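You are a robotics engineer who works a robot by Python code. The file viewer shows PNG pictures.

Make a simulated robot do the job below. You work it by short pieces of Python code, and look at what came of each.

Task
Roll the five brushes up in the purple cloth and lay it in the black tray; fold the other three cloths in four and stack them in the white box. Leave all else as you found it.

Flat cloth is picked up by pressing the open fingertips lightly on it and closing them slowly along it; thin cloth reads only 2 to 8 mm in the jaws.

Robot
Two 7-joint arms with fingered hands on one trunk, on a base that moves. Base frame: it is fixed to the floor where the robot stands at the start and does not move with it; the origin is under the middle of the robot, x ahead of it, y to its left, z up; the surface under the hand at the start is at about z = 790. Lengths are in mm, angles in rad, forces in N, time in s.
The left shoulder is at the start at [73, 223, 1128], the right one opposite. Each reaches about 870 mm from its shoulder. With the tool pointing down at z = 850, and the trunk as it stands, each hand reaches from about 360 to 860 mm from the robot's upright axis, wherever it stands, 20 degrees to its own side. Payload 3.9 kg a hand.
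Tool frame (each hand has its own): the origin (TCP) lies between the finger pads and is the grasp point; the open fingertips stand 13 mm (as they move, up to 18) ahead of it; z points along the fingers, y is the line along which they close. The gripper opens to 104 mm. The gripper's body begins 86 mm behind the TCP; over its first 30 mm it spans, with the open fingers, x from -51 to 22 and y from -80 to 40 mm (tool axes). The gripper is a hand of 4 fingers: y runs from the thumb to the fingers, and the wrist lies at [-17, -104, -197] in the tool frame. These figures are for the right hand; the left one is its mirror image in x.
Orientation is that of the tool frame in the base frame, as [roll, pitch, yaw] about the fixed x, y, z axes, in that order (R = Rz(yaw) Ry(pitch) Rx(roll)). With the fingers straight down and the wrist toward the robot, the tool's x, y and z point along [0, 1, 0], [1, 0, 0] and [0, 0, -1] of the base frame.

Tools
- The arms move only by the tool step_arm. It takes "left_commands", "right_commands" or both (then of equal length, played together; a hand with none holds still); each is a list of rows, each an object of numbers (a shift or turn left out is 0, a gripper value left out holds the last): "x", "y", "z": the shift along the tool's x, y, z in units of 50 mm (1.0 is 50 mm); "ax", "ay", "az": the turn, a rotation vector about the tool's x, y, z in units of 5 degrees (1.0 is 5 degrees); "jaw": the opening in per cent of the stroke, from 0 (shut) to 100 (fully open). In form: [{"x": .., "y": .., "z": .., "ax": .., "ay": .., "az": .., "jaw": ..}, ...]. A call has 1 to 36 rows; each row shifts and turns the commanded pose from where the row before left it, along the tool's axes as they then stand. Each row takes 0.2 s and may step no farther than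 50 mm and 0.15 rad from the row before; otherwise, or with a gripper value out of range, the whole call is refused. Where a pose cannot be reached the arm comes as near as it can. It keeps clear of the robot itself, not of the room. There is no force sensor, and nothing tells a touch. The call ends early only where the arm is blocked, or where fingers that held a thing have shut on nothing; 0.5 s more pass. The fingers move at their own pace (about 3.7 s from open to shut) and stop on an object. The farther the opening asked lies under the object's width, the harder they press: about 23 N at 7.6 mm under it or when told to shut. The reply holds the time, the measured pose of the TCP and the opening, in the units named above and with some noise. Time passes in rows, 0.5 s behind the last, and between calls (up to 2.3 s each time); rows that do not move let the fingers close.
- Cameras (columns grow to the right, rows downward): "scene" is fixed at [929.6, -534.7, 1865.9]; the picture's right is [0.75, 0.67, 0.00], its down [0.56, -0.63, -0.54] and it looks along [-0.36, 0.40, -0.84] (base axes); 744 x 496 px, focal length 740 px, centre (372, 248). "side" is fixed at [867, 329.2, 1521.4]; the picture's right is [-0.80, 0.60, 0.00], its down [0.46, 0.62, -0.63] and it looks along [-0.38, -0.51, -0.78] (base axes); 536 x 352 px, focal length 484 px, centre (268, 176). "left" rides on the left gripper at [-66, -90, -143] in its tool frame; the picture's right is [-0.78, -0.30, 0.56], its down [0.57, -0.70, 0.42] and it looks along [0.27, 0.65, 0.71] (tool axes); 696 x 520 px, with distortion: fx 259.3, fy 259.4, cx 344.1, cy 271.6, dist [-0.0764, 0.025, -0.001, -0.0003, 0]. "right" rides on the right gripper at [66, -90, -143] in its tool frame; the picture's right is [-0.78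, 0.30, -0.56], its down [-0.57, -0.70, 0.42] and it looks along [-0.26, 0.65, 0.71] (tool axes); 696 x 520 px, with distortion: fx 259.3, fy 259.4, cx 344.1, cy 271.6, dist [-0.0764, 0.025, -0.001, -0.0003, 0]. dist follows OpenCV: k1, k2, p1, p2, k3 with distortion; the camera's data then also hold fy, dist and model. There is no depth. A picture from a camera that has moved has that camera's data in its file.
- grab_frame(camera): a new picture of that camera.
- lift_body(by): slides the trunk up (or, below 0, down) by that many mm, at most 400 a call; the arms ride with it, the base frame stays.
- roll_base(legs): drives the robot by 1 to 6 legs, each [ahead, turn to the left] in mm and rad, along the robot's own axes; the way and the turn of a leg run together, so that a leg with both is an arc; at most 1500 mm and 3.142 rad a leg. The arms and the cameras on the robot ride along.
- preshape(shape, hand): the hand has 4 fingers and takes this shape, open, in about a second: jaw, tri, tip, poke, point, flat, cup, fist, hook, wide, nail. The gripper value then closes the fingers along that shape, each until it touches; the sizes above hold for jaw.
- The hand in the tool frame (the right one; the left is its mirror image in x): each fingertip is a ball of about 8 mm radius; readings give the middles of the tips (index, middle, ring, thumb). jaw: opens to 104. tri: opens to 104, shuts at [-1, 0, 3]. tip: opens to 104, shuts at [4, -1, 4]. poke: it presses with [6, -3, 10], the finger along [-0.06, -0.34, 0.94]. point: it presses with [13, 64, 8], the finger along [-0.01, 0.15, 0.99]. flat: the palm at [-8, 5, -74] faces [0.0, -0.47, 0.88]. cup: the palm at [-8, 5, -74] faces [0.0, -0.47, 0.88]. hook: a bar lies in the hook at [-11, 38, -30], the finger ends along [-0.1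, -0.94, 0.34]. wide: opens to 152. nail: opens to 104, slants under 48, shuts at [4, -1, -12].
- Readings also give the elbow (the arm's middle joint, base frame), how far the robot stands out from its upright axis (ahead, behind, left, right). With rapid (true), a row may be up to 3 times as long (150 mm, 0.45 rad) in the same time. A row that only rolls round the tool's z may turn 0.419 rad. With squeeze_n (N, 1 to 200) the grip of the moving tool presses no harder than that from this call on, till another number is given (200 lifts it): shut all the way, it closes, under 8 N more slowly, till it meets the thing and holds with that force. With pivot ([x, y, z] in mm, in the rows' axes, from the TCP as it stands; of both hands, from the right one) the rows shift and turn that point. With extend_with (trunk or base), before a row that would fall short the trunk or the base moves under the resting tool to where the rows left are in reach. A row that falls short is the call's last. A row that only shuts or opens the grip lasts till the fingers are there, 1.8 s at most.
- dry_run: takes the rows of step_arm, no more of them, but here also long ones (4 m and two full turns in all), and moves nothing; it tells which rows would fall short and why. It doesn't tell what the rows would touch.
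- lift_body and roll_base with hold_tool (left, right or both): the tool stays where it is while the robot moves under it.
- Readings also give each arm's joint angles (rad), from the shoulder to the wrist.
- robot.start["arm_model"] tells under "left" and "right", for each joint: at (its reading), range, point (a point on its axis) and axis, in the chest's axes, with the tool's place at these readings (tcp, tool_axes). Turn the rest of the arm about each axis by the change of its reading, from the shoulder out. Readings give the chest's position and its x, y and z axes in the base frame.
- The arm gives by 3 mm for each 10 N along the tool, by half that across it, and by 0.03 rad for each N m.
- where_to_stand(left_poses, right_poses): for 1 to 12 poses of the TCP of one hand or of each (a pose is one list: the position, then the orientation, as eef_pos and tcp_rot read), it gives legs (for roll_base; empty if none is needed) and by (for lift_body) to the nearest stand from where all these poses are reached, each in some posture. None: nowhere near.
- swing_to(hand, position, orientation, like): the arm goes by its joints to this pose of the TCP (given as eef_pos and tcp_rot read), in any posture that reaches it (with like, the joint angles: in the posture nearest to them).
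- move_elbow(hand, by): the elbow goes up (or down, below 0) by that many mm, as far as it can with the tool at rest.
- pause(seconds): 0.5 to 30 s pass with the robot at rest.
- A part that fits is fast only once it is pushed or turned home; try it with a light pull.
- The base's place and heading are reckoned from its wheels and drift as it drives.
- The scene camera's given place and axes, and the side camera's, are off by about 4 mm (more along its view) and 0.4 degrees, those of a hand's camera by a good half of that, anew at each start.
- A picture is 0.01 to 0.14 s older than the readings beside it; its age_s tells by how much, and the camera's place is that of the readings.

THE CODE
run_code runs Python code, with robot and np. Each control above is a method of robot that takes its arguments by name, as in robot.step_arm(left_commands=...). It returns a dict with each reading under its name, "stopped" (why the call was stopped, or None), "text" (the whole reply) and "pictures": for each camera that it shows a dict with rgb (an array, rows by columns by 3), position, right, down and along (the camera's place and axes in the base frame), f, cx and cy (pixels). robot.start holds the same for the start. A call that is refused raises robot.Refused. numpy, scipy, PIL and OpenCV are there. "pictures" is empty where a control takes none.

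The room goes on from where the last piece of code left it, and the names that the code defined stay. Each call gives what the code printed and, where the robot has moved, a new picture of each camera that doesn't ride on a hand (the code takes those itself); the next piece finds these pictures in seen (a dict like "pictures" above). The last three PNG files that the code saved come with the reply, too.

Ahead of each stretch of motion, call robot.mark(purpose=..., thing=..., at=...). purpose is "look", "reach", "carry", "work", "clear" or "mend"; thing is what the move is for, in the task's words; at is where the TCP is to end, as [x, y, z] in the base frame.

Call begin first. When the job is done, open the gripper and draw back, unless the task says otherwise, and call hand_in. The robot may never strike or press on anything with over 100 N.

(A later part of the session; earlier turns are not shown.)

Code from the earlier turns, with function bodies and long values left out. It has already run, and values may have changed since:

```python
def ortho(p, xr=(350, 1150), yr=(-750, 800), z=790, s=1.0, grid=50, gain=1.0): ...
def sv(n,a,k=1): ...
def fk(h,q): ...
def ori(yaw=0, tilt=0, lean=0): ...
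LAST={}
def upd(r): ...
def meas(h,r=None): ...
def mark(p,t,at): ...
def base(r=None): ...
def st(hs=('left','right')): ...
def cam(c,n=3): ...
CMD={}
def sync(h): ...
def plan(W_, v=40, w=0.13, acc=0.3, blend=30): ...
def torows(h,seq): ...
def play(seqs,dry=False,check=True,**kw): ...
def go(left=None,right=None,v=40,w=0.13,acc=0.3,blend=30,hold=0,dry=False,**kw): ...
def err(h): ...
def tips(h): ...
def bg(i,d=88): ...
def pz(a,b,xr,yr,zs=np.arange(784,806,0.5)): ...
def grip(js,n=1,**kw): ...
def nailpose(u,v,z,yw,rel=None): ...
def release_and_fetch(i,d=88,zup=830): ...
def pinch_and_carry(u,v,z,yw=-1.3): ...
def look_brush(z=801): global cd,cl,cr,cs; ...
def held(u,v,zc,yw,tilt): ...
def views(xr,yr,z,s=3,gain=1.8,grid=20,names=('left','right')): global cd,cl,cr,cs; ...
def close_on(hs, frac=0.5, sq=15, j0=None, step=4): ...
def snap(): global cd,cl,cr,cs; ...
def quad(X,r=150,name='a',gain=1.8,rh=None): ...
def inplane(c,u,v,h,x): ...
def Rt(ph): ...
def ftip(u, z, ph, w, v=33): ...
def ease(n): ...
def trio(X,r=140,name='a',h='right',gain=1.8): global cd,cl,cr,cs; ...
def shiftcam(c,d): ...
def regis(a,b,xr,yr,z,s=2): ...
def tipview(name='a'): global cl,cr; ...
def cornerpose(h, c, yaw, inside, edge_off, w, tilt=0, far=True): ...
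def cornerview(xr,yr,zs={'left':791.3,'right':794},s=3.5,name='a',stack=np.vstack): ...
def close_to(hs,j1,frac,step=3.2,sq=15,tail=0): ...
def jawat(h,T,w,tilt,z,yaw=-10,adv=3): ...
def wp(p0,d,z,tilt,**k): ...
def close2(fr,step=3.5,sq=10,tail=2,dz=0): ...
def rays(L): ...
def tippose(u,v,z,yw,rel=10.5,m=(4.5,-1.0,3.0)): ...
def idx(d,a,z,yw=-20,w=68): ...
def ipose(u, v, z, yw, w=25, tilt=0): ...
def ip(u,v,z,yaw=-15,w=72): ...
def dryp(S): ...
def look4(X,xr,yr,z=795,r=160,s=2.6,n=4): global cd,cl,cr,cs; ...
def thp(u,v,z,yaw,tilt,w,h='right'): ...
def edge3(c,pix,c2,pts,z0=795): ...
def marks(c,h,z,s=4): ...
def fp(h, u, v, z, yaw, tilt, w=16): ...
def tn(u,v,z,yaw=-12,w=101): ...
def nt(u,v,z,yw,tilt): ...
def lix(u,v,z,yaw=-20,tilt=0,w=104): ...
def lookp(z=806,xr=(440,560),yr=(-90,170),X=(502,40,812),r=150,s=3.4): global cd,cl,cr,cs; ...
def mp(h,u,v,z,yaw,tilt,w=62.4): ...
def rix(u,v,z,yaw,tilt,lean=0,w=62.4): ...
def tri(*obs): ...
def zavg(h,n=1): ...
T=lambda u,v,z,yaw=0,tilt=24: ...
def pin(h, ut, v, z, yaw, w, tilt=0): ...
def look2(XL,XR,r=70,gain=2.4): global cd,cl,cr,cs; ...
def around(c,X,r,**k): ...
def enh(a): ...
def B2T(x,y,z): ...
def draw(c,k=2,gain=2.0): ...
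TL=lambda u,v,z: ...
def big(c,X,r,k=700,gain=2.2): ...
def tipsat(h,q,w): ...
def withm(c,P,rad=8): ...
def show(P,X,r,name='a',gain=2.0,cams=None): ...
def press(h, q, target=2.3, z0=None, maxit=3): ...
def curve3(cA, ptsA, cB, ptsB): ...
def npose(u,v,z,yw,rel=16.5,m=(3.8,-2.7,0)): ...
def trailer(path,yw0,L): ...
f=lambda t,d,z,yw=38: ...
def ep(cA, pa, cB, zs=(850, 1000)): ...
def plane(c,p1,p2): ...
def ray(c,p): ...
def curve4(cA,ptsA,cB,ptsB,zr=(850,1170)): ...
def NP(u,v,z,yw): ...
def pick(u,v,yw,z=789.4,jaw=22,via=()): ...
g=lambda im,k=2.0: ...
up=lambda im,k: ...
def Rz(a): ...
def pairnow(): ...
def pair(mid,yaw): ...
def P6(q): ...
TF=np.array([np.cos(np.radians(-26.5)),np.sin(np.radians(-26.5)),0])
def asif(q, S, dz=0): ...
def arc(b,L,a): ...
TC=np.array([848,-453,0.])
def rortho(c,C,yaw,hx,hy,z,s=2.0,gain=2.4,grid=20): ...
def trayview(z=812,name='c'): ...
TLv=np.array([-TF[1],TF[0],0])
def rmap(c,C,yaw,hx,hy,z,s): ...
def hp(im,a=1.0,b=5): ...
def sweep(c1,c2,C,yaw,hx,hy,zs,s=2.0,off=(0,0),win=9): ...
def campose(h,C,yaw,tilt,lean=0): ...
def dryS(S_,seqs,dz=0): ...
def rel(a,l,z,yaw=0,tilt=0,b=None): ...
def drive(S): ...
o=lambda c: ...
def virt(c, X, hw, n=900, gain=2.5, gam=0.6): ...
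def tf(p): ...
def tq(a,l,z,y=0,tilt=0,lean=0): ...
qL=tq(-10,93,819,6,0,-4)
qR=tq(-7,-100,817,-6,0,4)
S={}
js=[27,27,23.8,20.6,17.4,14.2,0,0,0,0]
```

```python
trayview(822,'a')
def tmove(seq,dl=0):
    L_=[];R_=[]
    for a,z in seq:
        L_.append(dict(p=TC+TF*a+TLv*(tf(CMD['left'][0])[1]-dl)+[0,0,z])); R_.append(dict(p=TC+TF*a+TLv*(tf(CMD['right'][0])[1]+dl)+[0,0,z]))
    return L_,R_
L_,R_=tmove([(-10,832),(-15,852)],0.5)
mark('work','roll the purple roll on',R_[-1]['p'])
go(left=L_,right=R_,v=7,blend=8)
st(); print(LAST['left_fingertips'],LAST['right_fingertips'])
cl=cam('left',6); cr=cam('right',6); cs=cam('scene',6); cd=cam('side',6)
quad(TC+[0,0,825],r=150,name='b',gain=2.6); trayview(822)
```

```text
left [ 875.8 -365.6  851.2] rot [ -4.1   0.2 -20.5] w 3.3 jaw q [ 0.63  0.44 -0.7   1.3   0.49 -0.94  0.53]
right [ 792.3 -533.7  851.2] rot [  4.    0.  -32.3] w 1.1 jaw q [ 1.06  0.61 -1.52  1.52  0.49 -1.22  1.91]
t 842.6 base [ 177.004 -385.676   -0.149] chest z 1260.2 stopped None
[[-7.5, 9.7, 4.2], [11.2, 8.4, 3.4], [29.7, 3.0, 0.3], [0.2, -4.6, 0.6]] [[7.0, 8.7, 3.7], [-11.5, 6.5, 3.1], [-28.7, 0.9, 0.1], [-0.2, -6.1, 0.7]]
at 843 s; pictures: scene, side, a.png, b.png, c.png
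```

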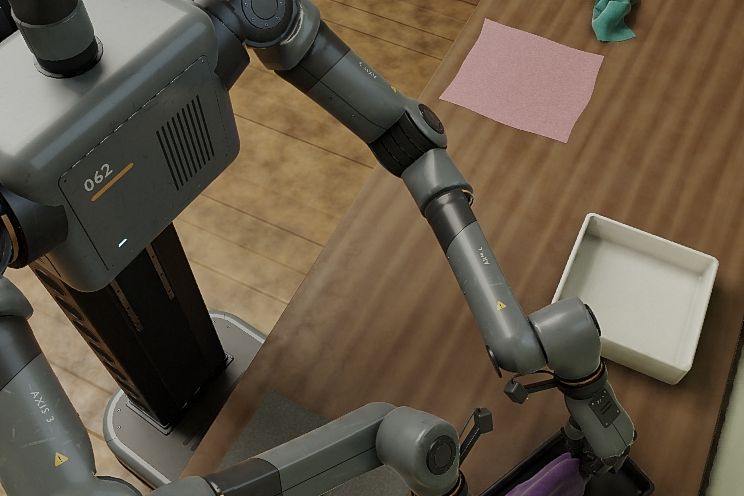

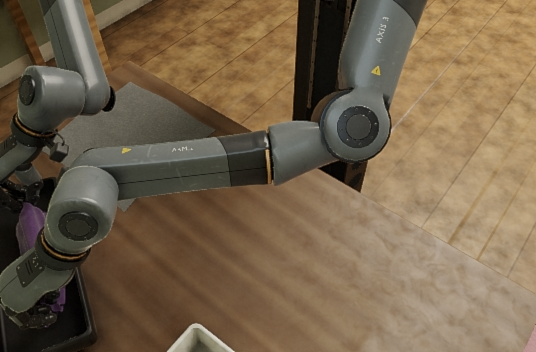

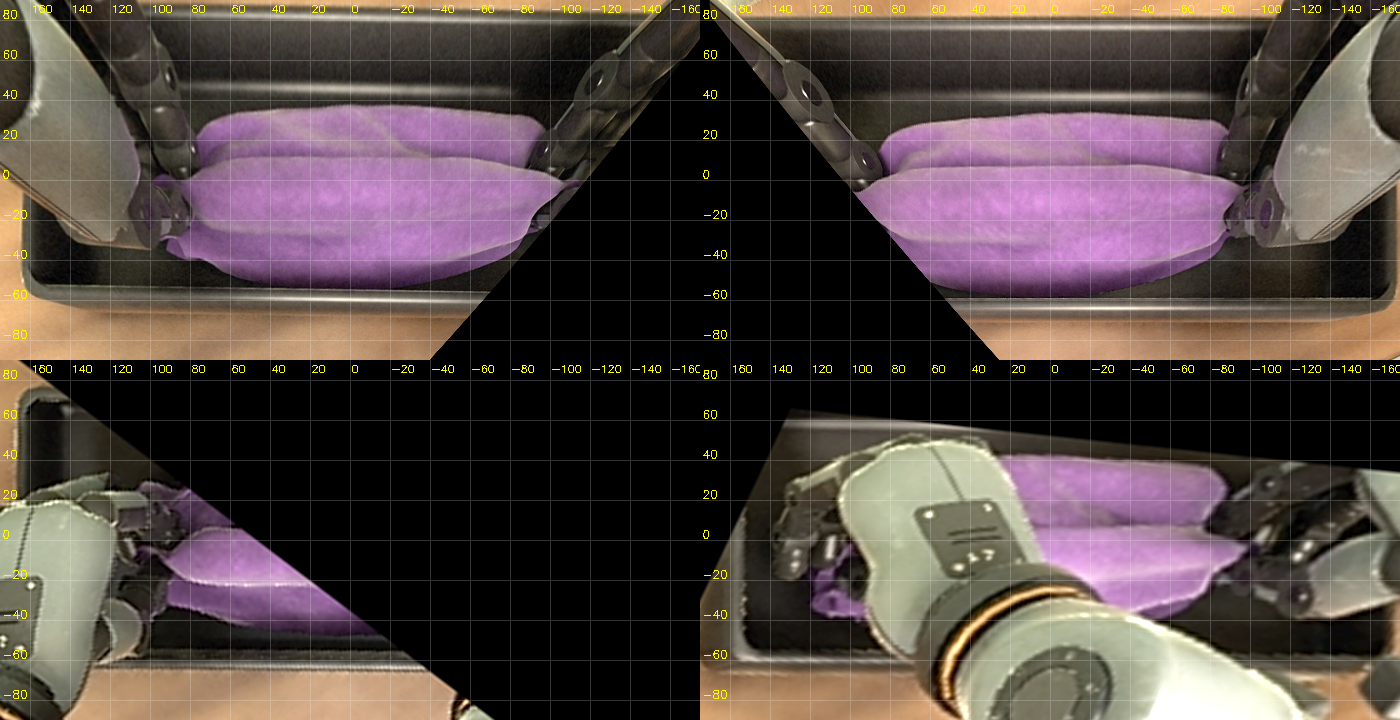

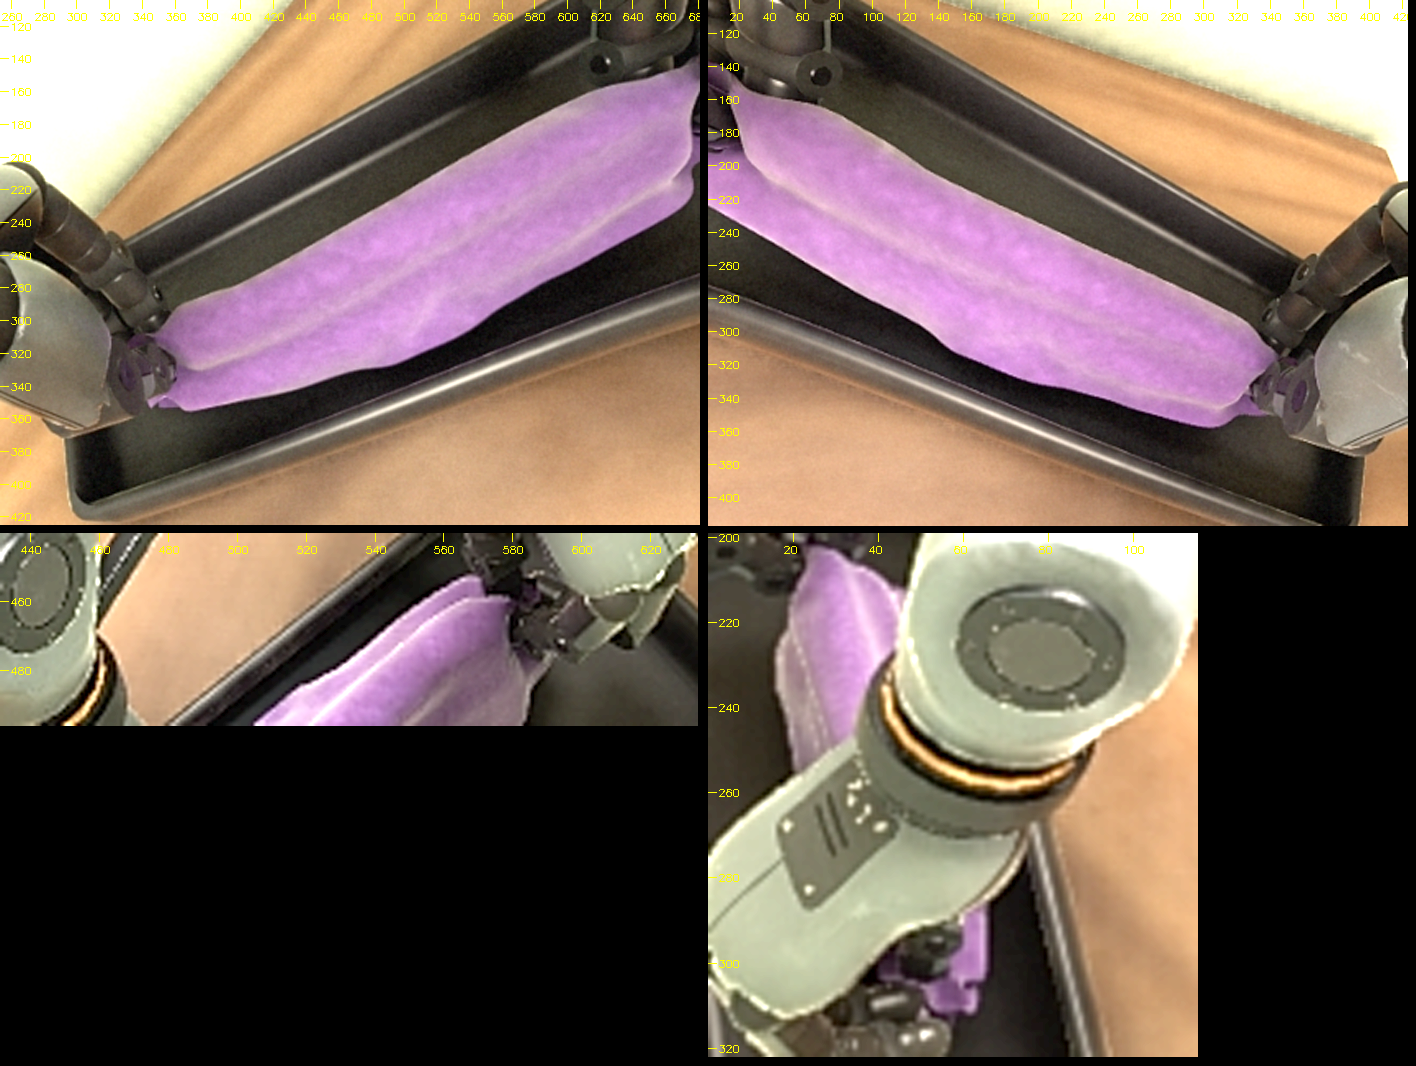

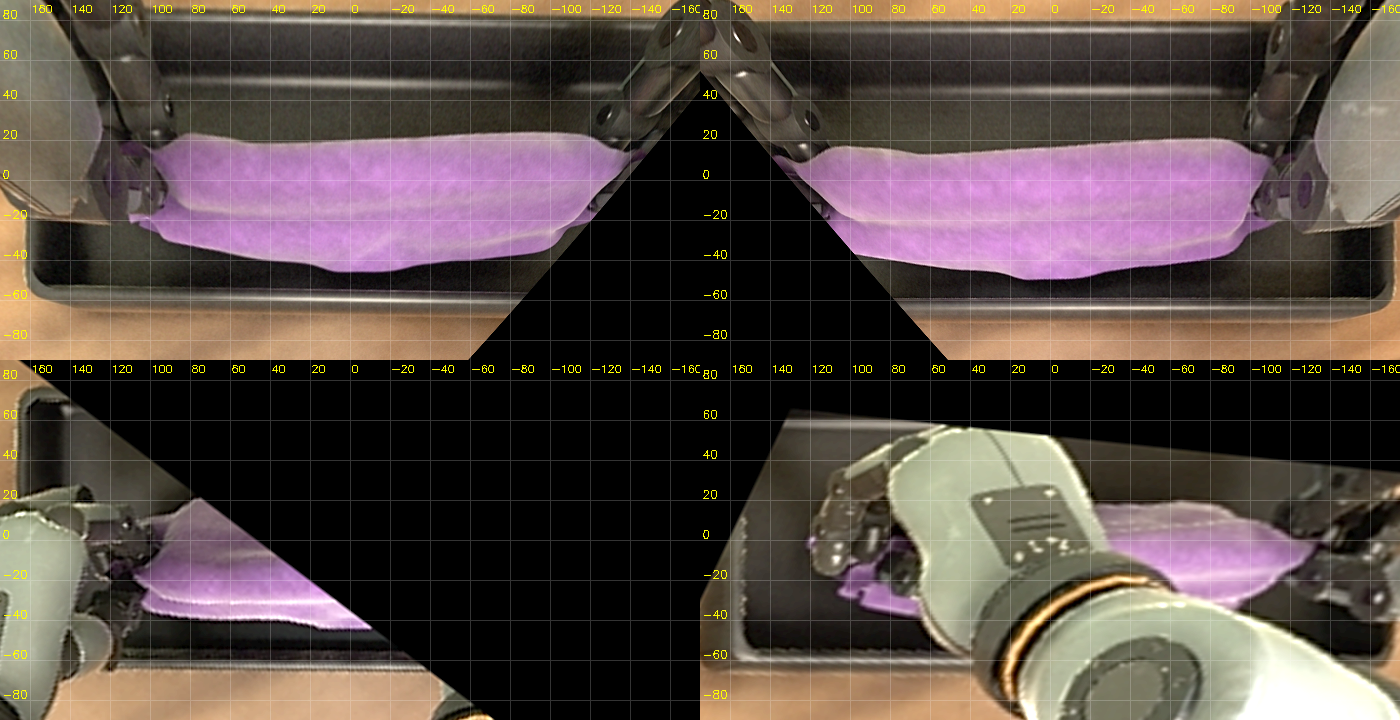

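```python
L_,R_=tmove([(-27,857),(-27,851)]); L_[0]['r']=4
mark('work','roll the purple roll on',R_[-1]['p'])
L2,R2=tmove([(-5,847),(15,838),(27,830)])
go(left=L_+L2,right=R_+R2,v=7,blend=8)
st(); print(LAST['left_fingertips'],LAST['right_fingertips'])
cl=cam('left',6); cr=cam('right',6); cs=cam('scene',6); cd=cam('side',6)
quad(TC+[0,0,820],r=150,name='b',gain=2.6); trayview(818)
```

```text
left [ 913.  -384.8  829.6] rot [ -4.1   0.2 -20.6] w 0.0 jaw q [ 0.78  0.32 -0.73  0.97  0.55 -0.81  0.46]
right [ 829.6 -552.4  829.3] rot [  4.    0.1 -32.3] w 1.1 jaw q [ 1.06  0.54 -1.53  1.3   0.53 -1.09  1.84]
t 845.8 base [ 177.004 -385.676   -0.149] chest z 1260.6 stopped None
[[-7.4, 8.6, 4.6], [11.4, 7.2, 3.9], [30.5, 1.4, -0.6], [0.4, -4.9, 2.3]] [[7.0, 8.7, 3.7], [-11.5, 6.5, 3.1], [-28.7, 0.9, 0.1], [-0.2, -6.1, 0.7]]
at 846 s; pictures: scene, side, b.png, c.png
```

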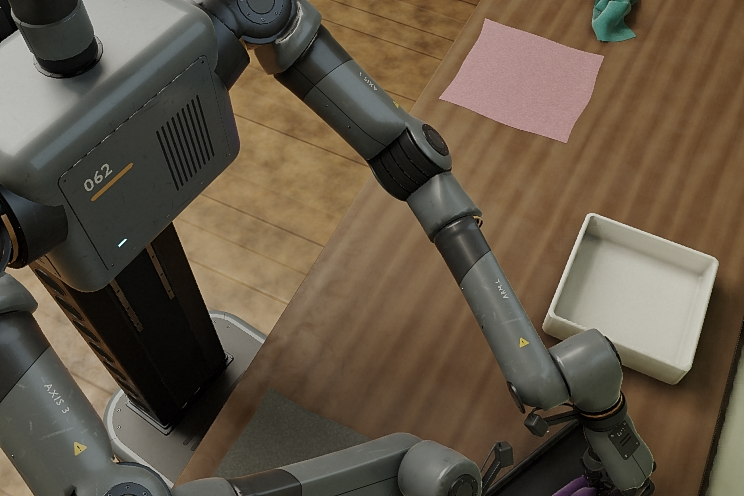

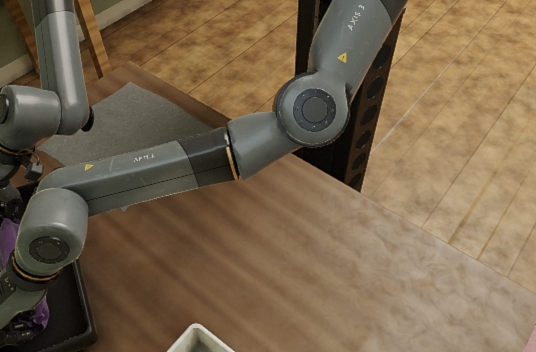

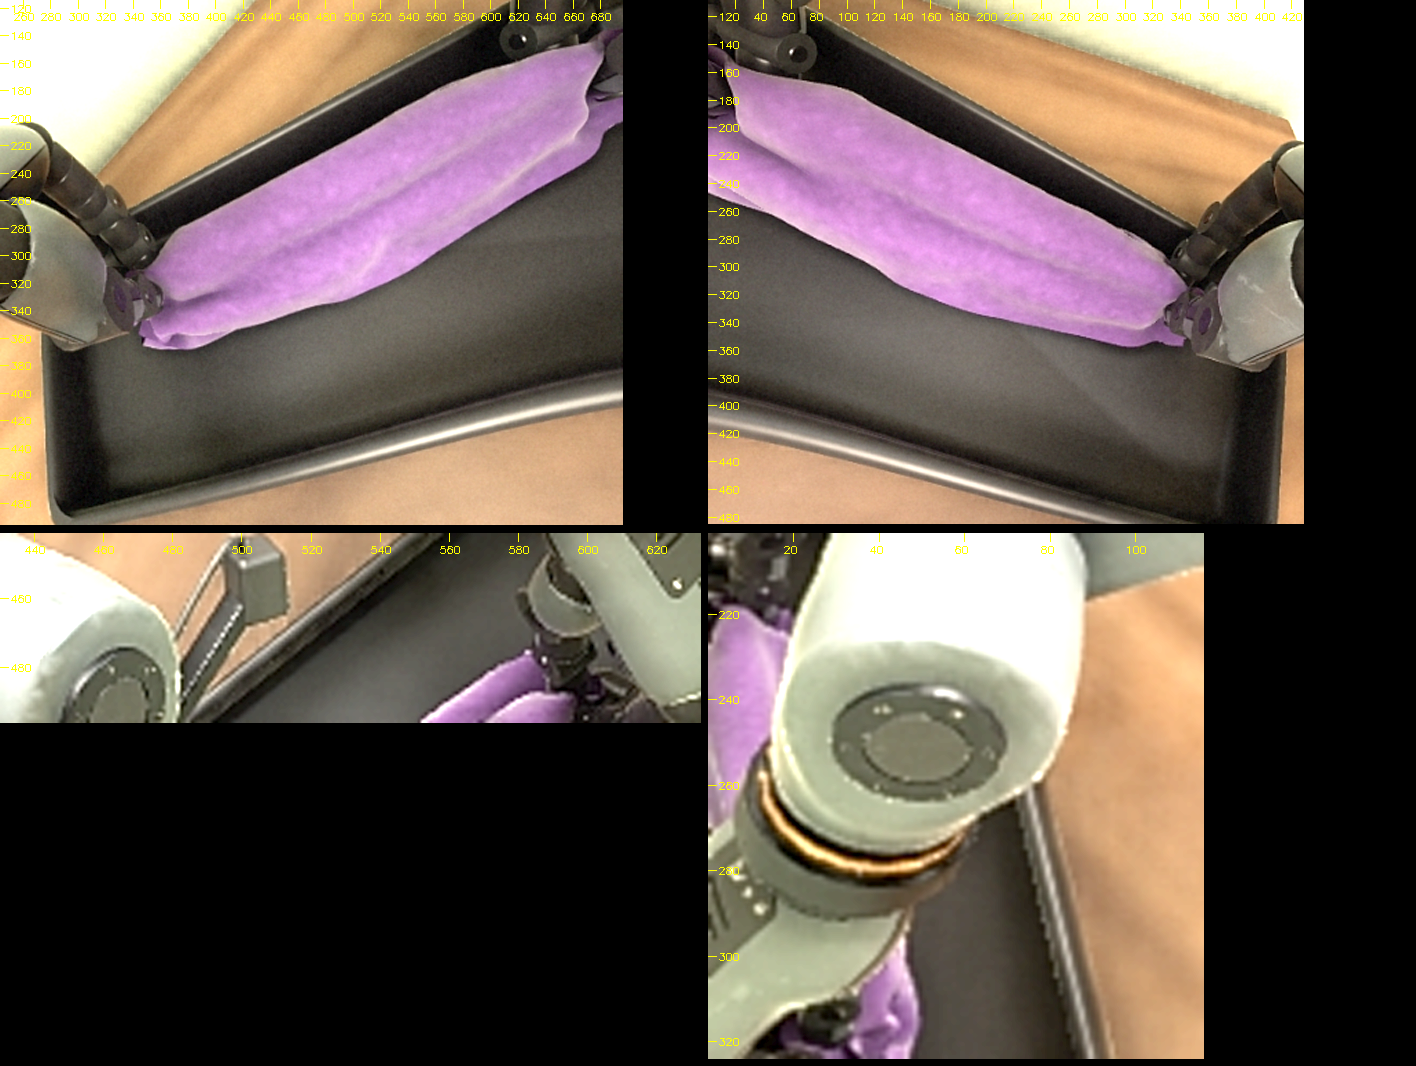

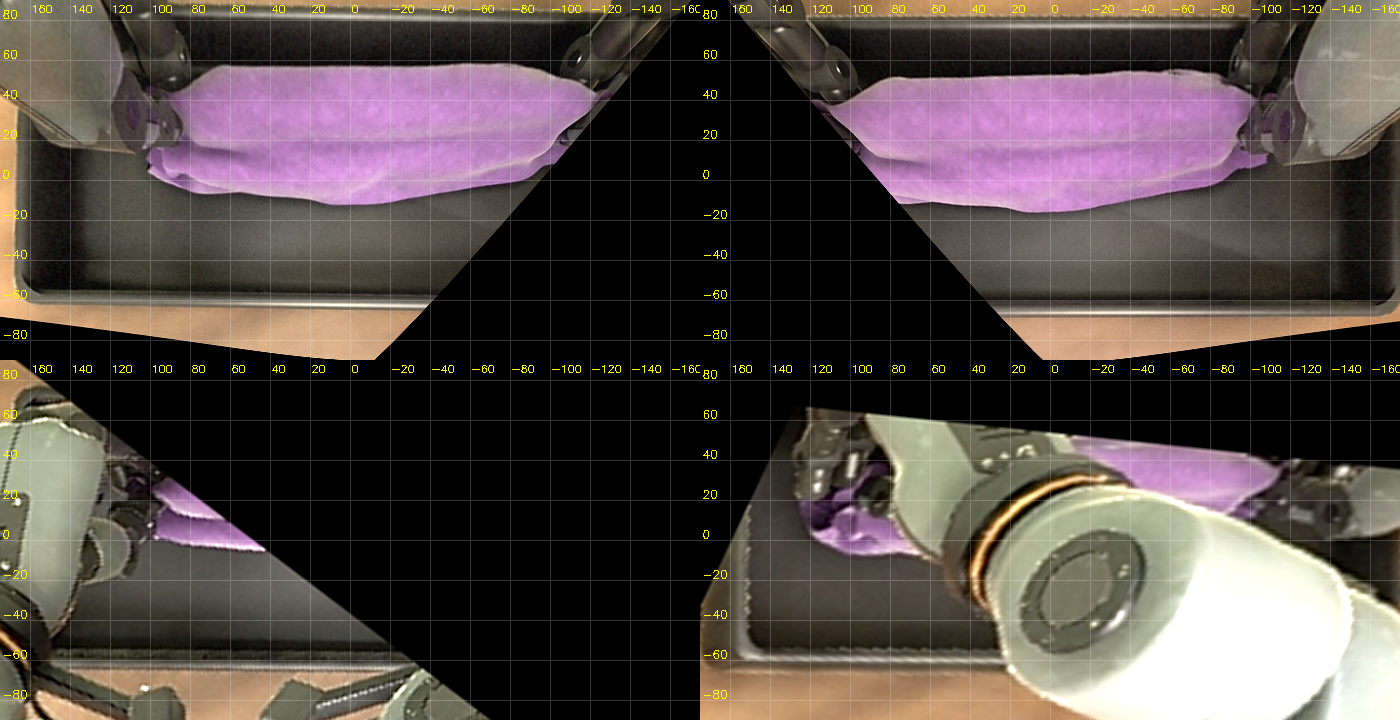

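```python
pl,pr=CMD['left'][0].copy(),CMD['right'][0].copy()
mark('clear','purple roll in the black tray',pr+[0,0,60]-TF*30-TLv*14)
play({h:[(CMD[h][0]-TF*a,CMD[h][1],17) for a in (2,4,4)] for h in ('left','right')})
go(left=[dict(p=pl+TLv*10-TF*5+[0,0,6],v=6),dict(p=pl+TLv*16-TF*6+[0,0,30]),dict(p=pl+TLv*16-TF*28+[0,0,60])],right=[dict(p=pr-TLv*10-TF*5+[0,0,6]),dict(p=pr-TLv*16-TF*6+[0,0,30]),dict(p=pr-TLv*16-TF*28+[0,0,60])],v=18,blend=10)
st()
cl=cam('left',8); cr=cam('right',8); cs=cam('scene',6); cd=cam('side',6)
quad(TC+TF*15+[0,0,815],r=140,name='b',gain=2.6); trayview(820)
```

```text
left [ 894.9 -357.2  888.9] rot [ -4.1   0.1 -20.5] w 19.1 jaw q [ 0.69  0.47 -0.65  1.3   0.56 -1.    0.48]
right [ 797.2 -553.9  889.9] rot [  4.    0.  -32.3] w 18.5 jaw q [ 1.09  0.71 -1.48  1.61  0.55 -1.25  1.86]
t 849.0 base [ 177.03  -385.579   -0.149] chest z 1260.5 stopped None
at 849 s; pictures: scene, side, b.png, c.png
```

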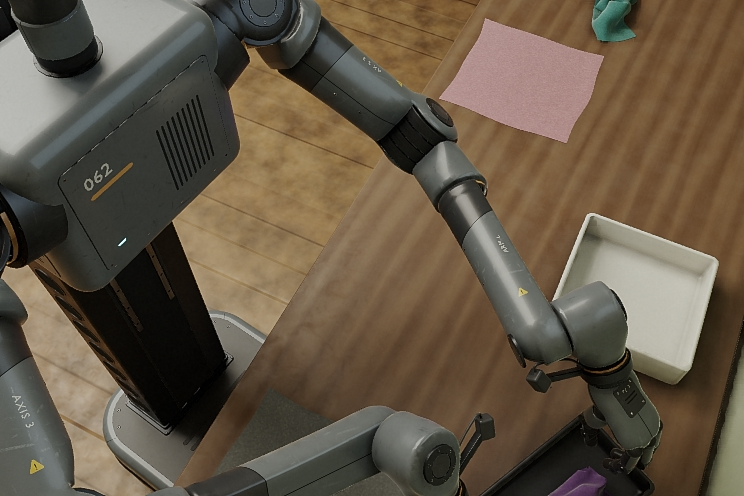

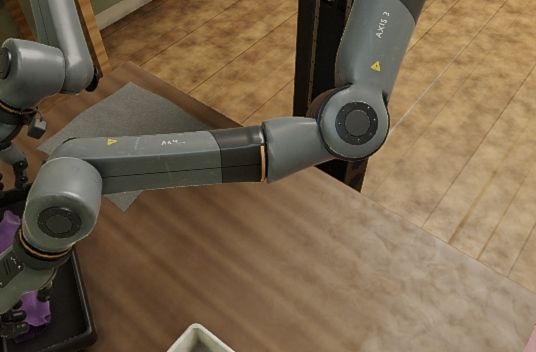

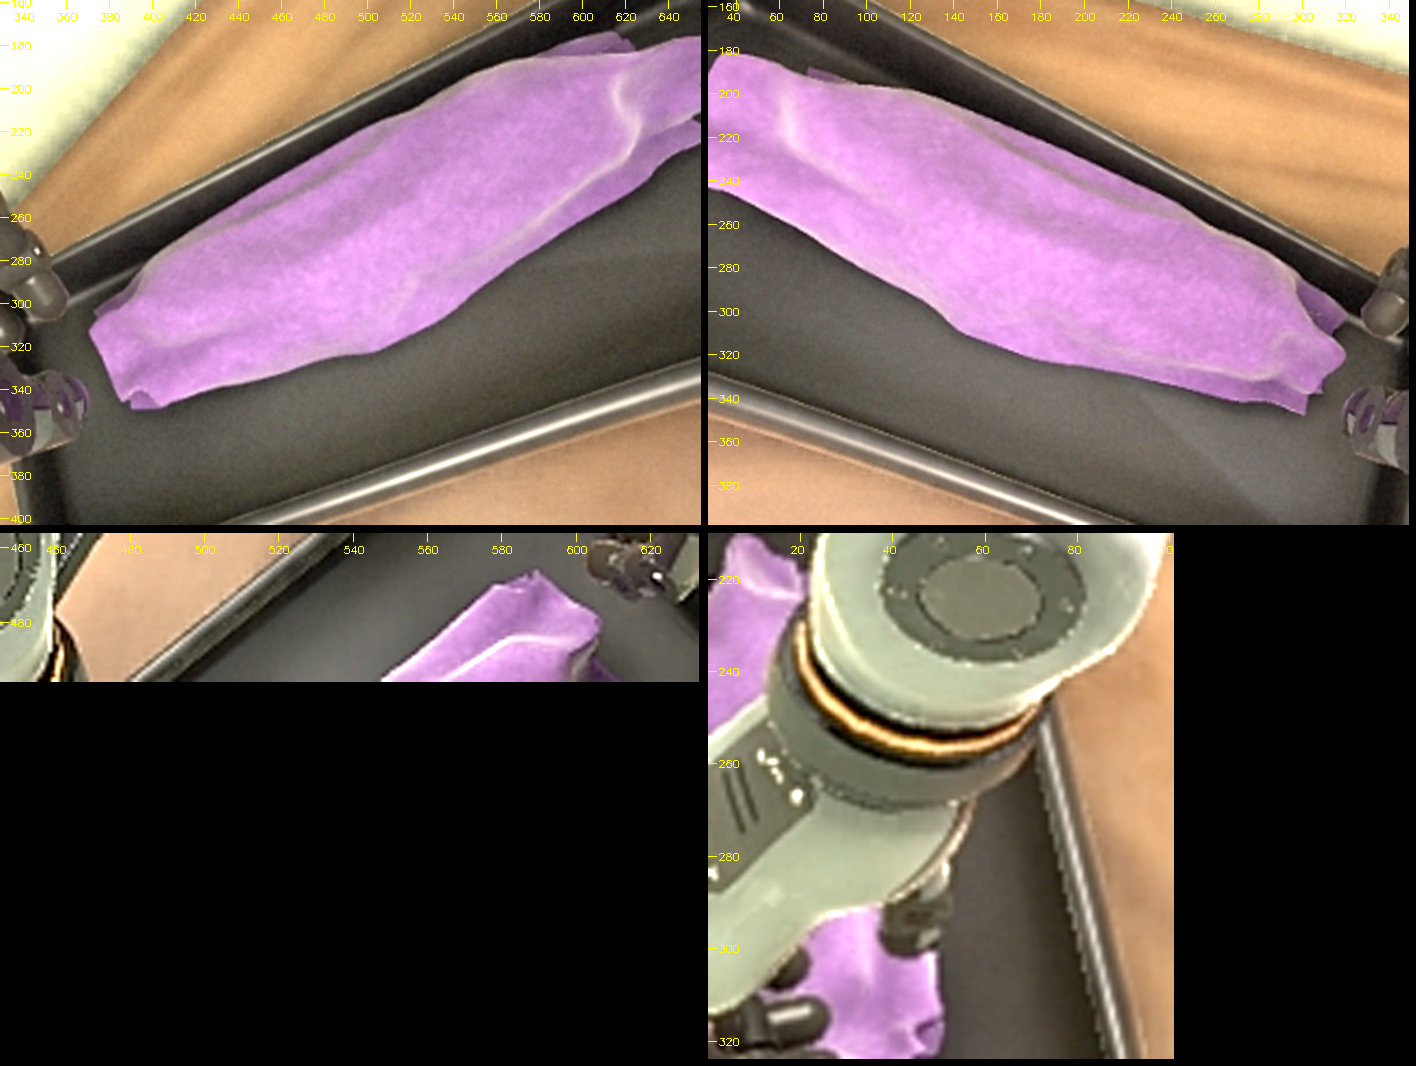

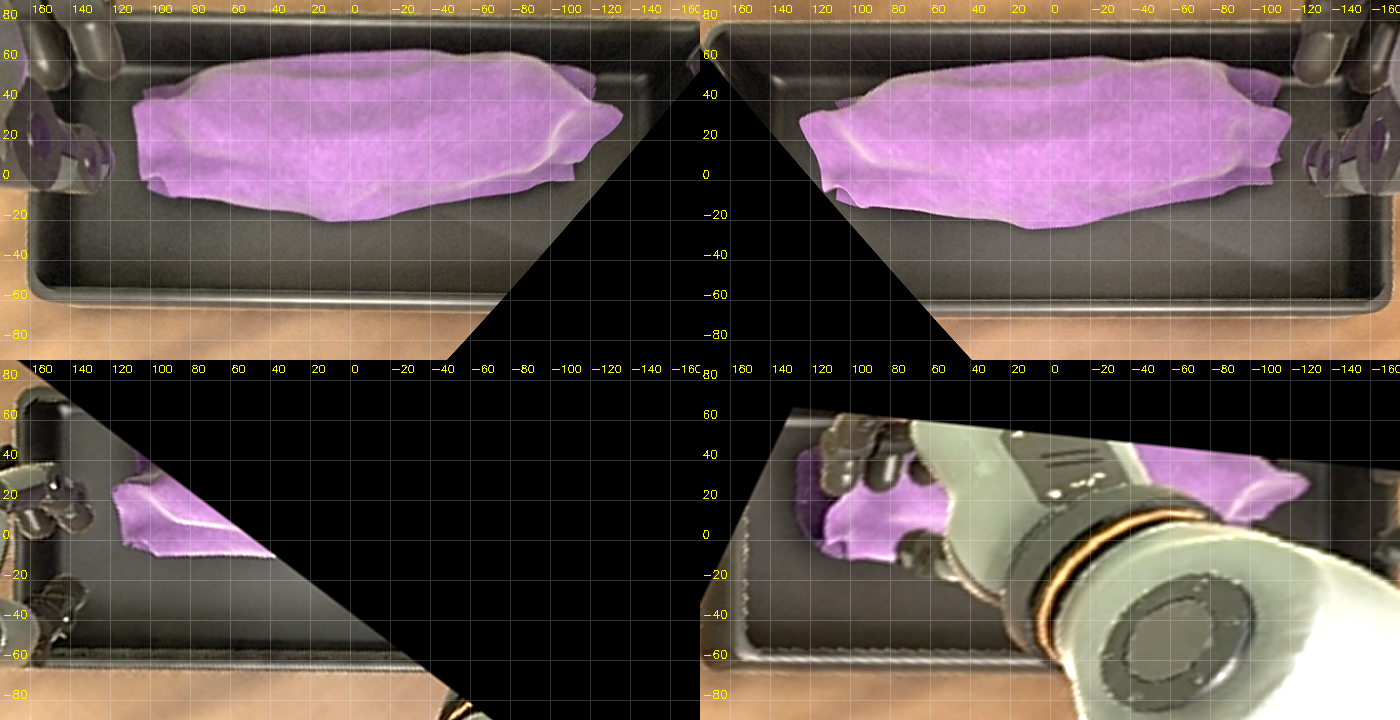

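```python
lk=campose('right',TC-TLv*275+TF*14+[0,0,920],36,25); print(lk['p'].round(),tf(lk['p']).round())
mark('look','brushes inside the purple roll',lk['p'])
go(right=[dict(p=(850,-640,890),R=ori(5,12)),dict(p=lk['p']+[0,0,30],R=lk['R']),dict(**lk)],left=[dict(p=(850,-350,905),R=ori(-20,0)),dict(p=(790,-350,915)),dict(p=(770,-350,915))],v=32,blend=25)
st()
cr=cam('right',14); cl=cam('left',8); cd=cam('side',10); cs=cam('scene',6)
X=TC-TLv*100+TF*20+[0,0,815]
sv('a',virt(cr,X,70,1200)); trayview(820); sv('b',np.hstack([virt(cd,TC+TLv*100+TF*20+[0,0,815],70,700),virt(cl,TC+TF*20+[0,0,815],130,700)]))
```

```text
[ 892. -675.  828.] [ 138. -180.  828.]
left [ 770.  -350.1  914.3] rot [ -0.2  -0.2 -19.9] w 19.1 jaw q [ 0.4   0.6  -0.67  1.9   0.33 -1.25  0.7 ]
right [ 891.6 -675.6  828.2] rot [ -0.1 -25.1  36.2] w 18.5 jaw q [ 0.96  0.49 -1.62  0.39  0.31  0.66  1.1 ]
t 852.4 base [ 177.03  -385.579   -0.149] chest z 1260.4 stopped None
at 852 s; pictures: scene, side, a.png, c.png, b.png
```

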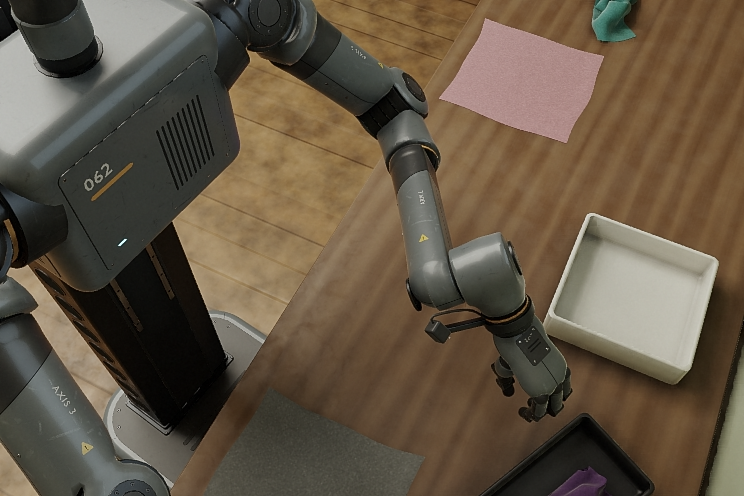

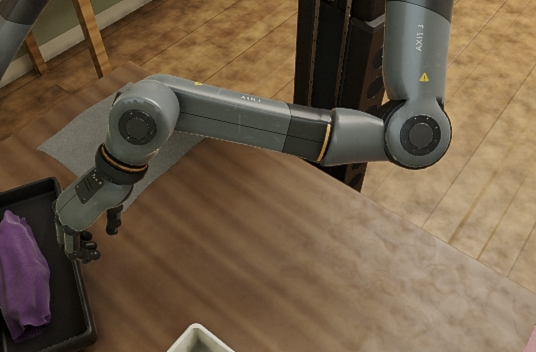

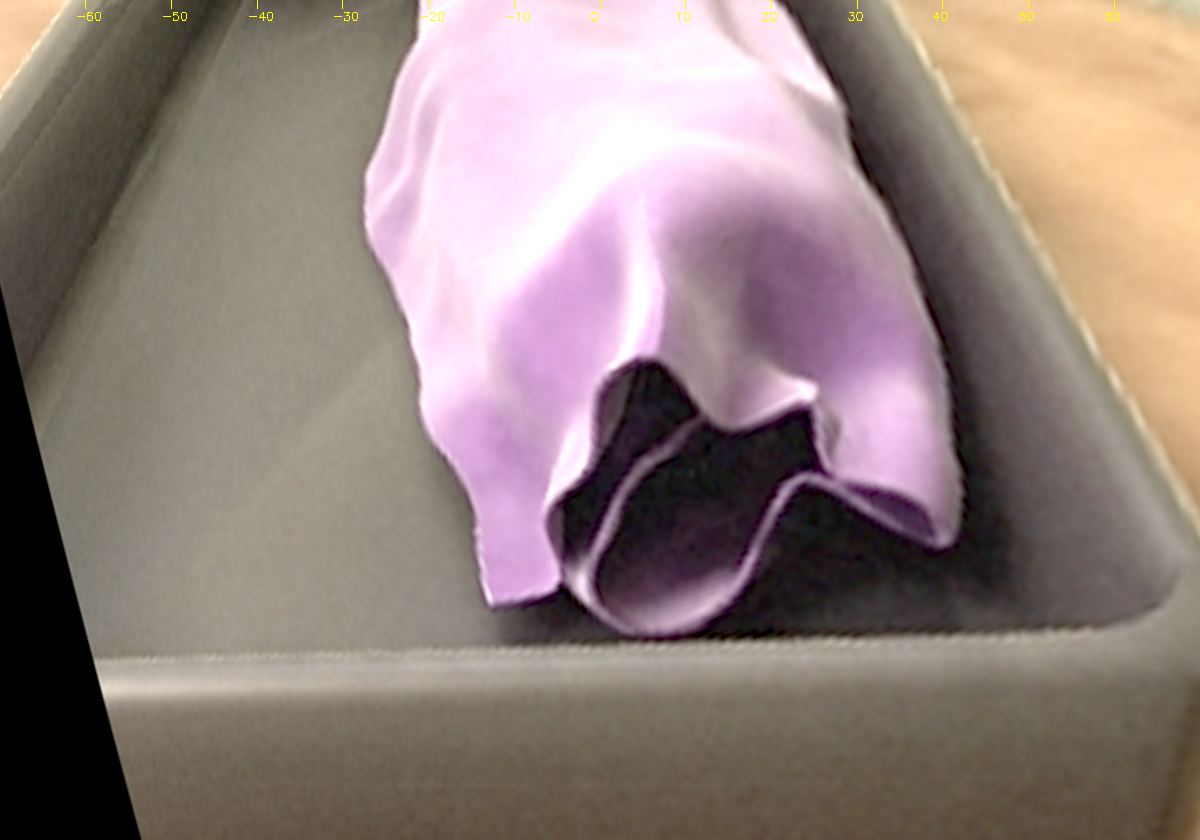

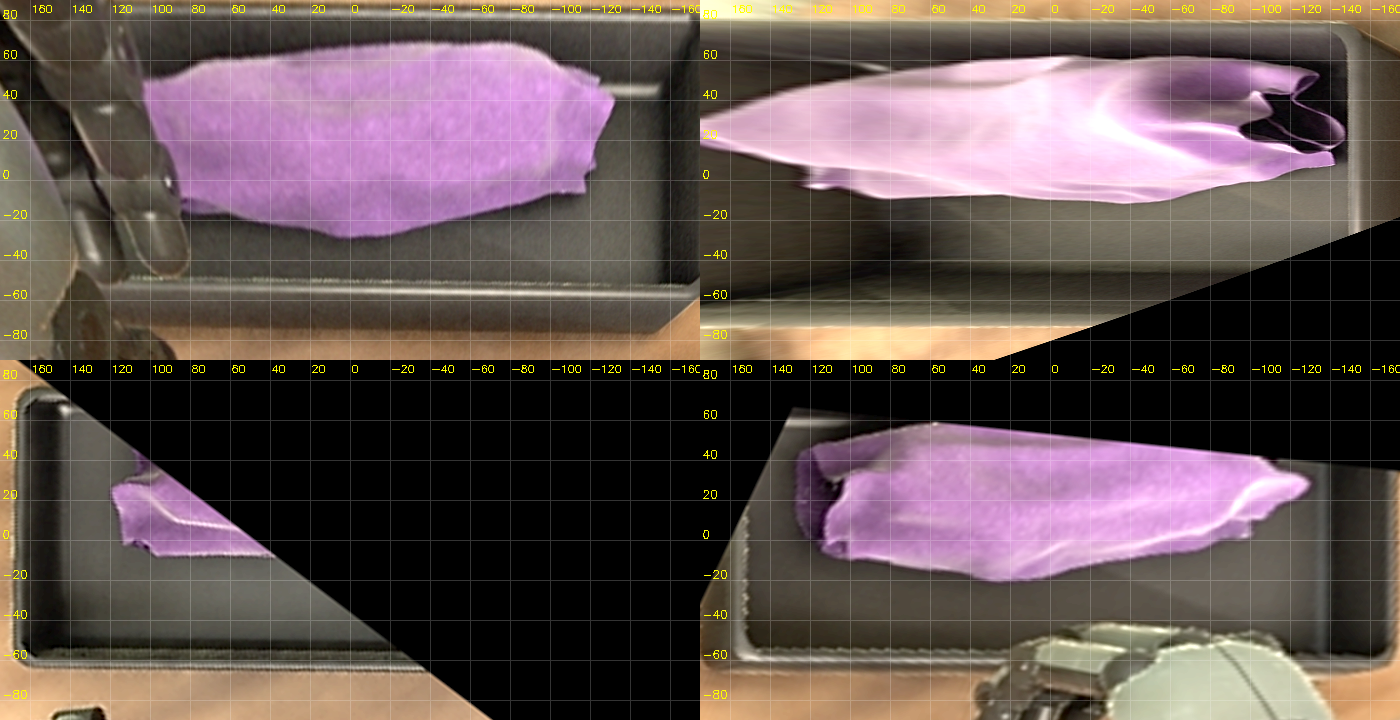

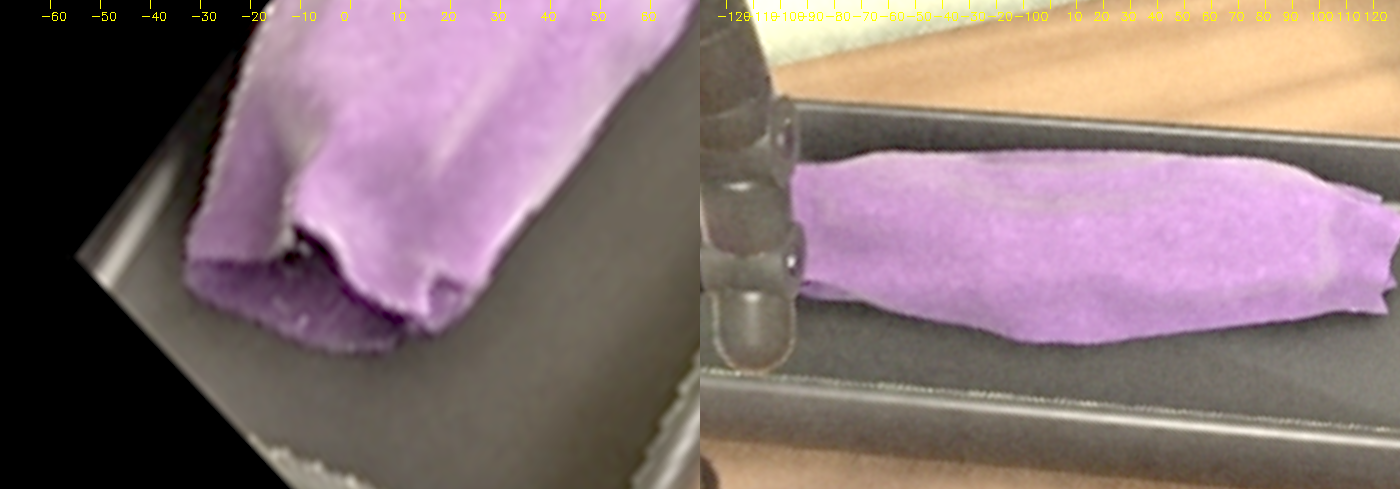

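```python
def Q(u,v,z,yaw=0,tilt=0,lean=0,**k): return dict(p=np.array([u,v,z],float),R=ori(yaw,tilt,lean),**k)
mark('reach','grey cloth',(552,-689,870))
go(right=[Q(850,-690,885,25,15,jaw=46),Q(680,-690,895,8,3),Q(552,-689,875)],left=[Q(730,-365,915,-15,jaw=46),Q(630,-430,900,-5),Q(551,-462,875)],v=36,blend=60)
st()
cl=cam('left',4); cr=cam('right',4); cs=cam('scene',4); cd=cam('side',4)
o=lambda c:ortho(c,(390,720),(-740,-400),794,2.0,gain=1.7,grid=20)
sv('c',np.vstack([np.hstack([o(cl),o(cr)]),np.hstack([o(cs),o(cd)])]))
```

```text
left [ 550.6 -462.5  874.6] rot [ 0.  -0.2  0. ] w 47.5 jaw q [ 0.16  0.29 -1.18  2.04 -0.39 -1.69  1.32]
right [ 551.7 -689.1  874.6] rot [-0.3 -0.1  0. ] w 47.3 jaw q [ 1.05  1.62 -2.    2.33 -0.13 -0.67  1.82]
t 855.4 base [ 177.03  -385.579   -0.149] chest z 1260.2 stopped None
at 855 s; pictures: scene, side, c.png
```

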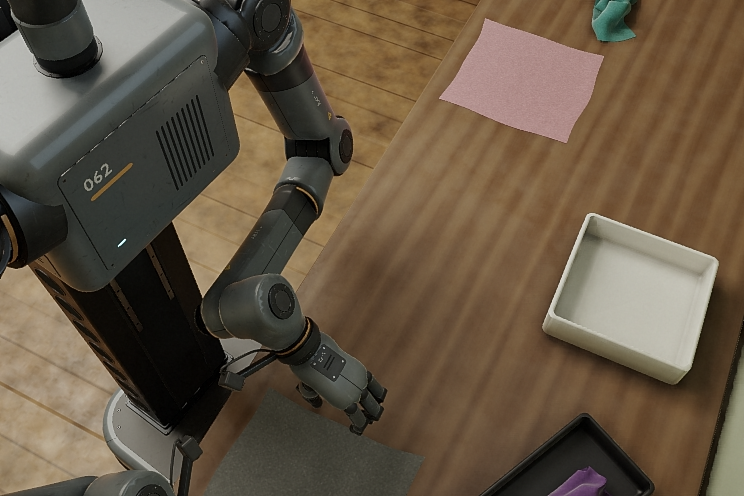

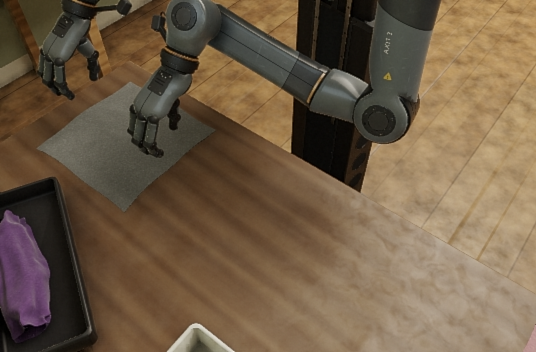

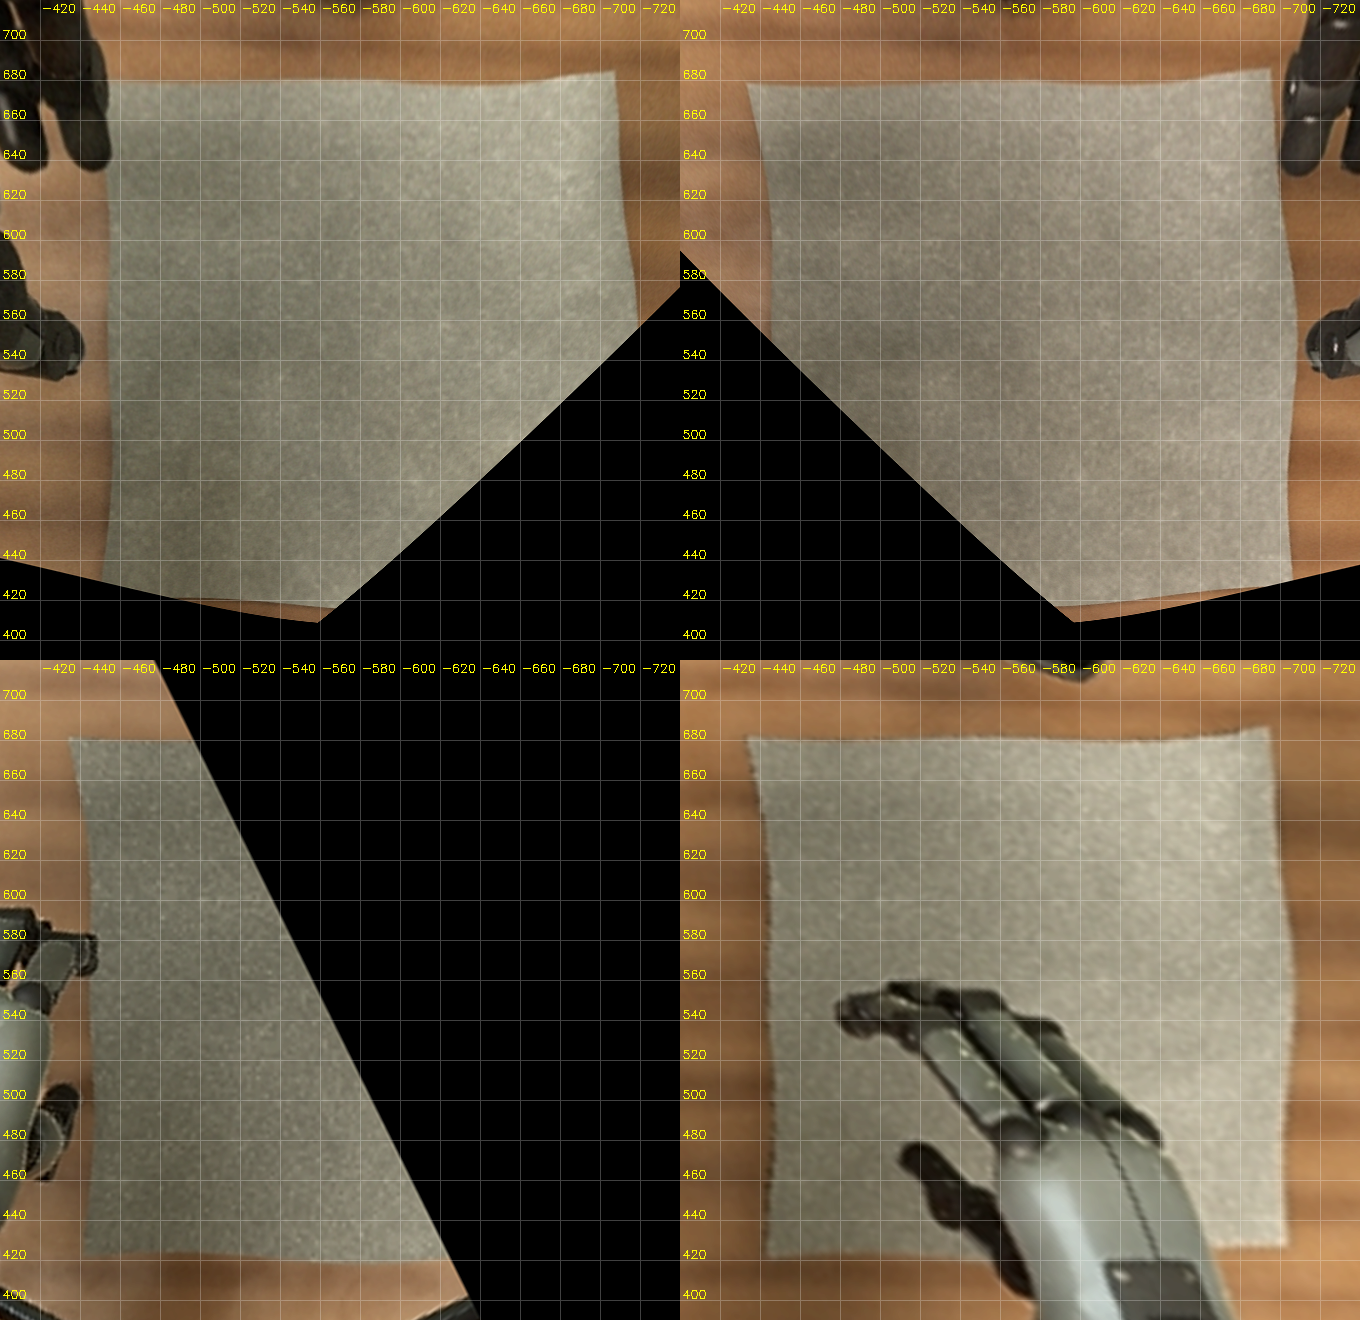

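```python
E0={h:zavg(h)[2] for h in ('left','right')}
def land(q,E0=None,target=3.1,first=None,maxit=4):
    # q: {hand: pose at the expected contact height}; lowers until each hand shows the wanted press
    hs=list(q); E0=E0 or {h:zavg(h)[2] for h in hs}
    go(**{h:[dict(p=q[h]['p']+[0,0,10],R=q[h]['R']),dict(p=q[h]['p'],R=q[h]['R'],v=6)] for h in hs},v=first or 24,blend=8)
    for i in range(maxit):
        e={h:zavg(h)[2]-E0[h] for h in hs}; print({h:(round(CMD[h][0][2],1),round(e[h],1)) for h in hs})
        d={h:(0 if e[h]>=target-0.7 else (target-e[h] if e[h]>0.8 else 2.6)) for h in hs}
        if not any(d.values()): break
        go(**{h:[dict(p=CMD[h][0]-[0,0,d[h]])] for h in hs},v=6)
print(E0)
mark('reach','middle of the grey cloth\'s side edges',(555,-688,803))
land({'left':Q(550,-472,802,0,0.3),'right':Q(555,-688,804,0,0.3)},E0)
```

```text
{'left': np.float64(-0.39999999999997726), 'right': np.float64(-0.39999999999997726)}
{'left': (np.float64(802.0), np.float64(1.9)), 'right': (np.float64(804.0), np.float64(1.0))}
{'left': (np.float64(800.8), np.float64(3.0)), 'right': (np.float64(801.9), np.float64(3.5))}
at 858 s; pictures: scene, side
```

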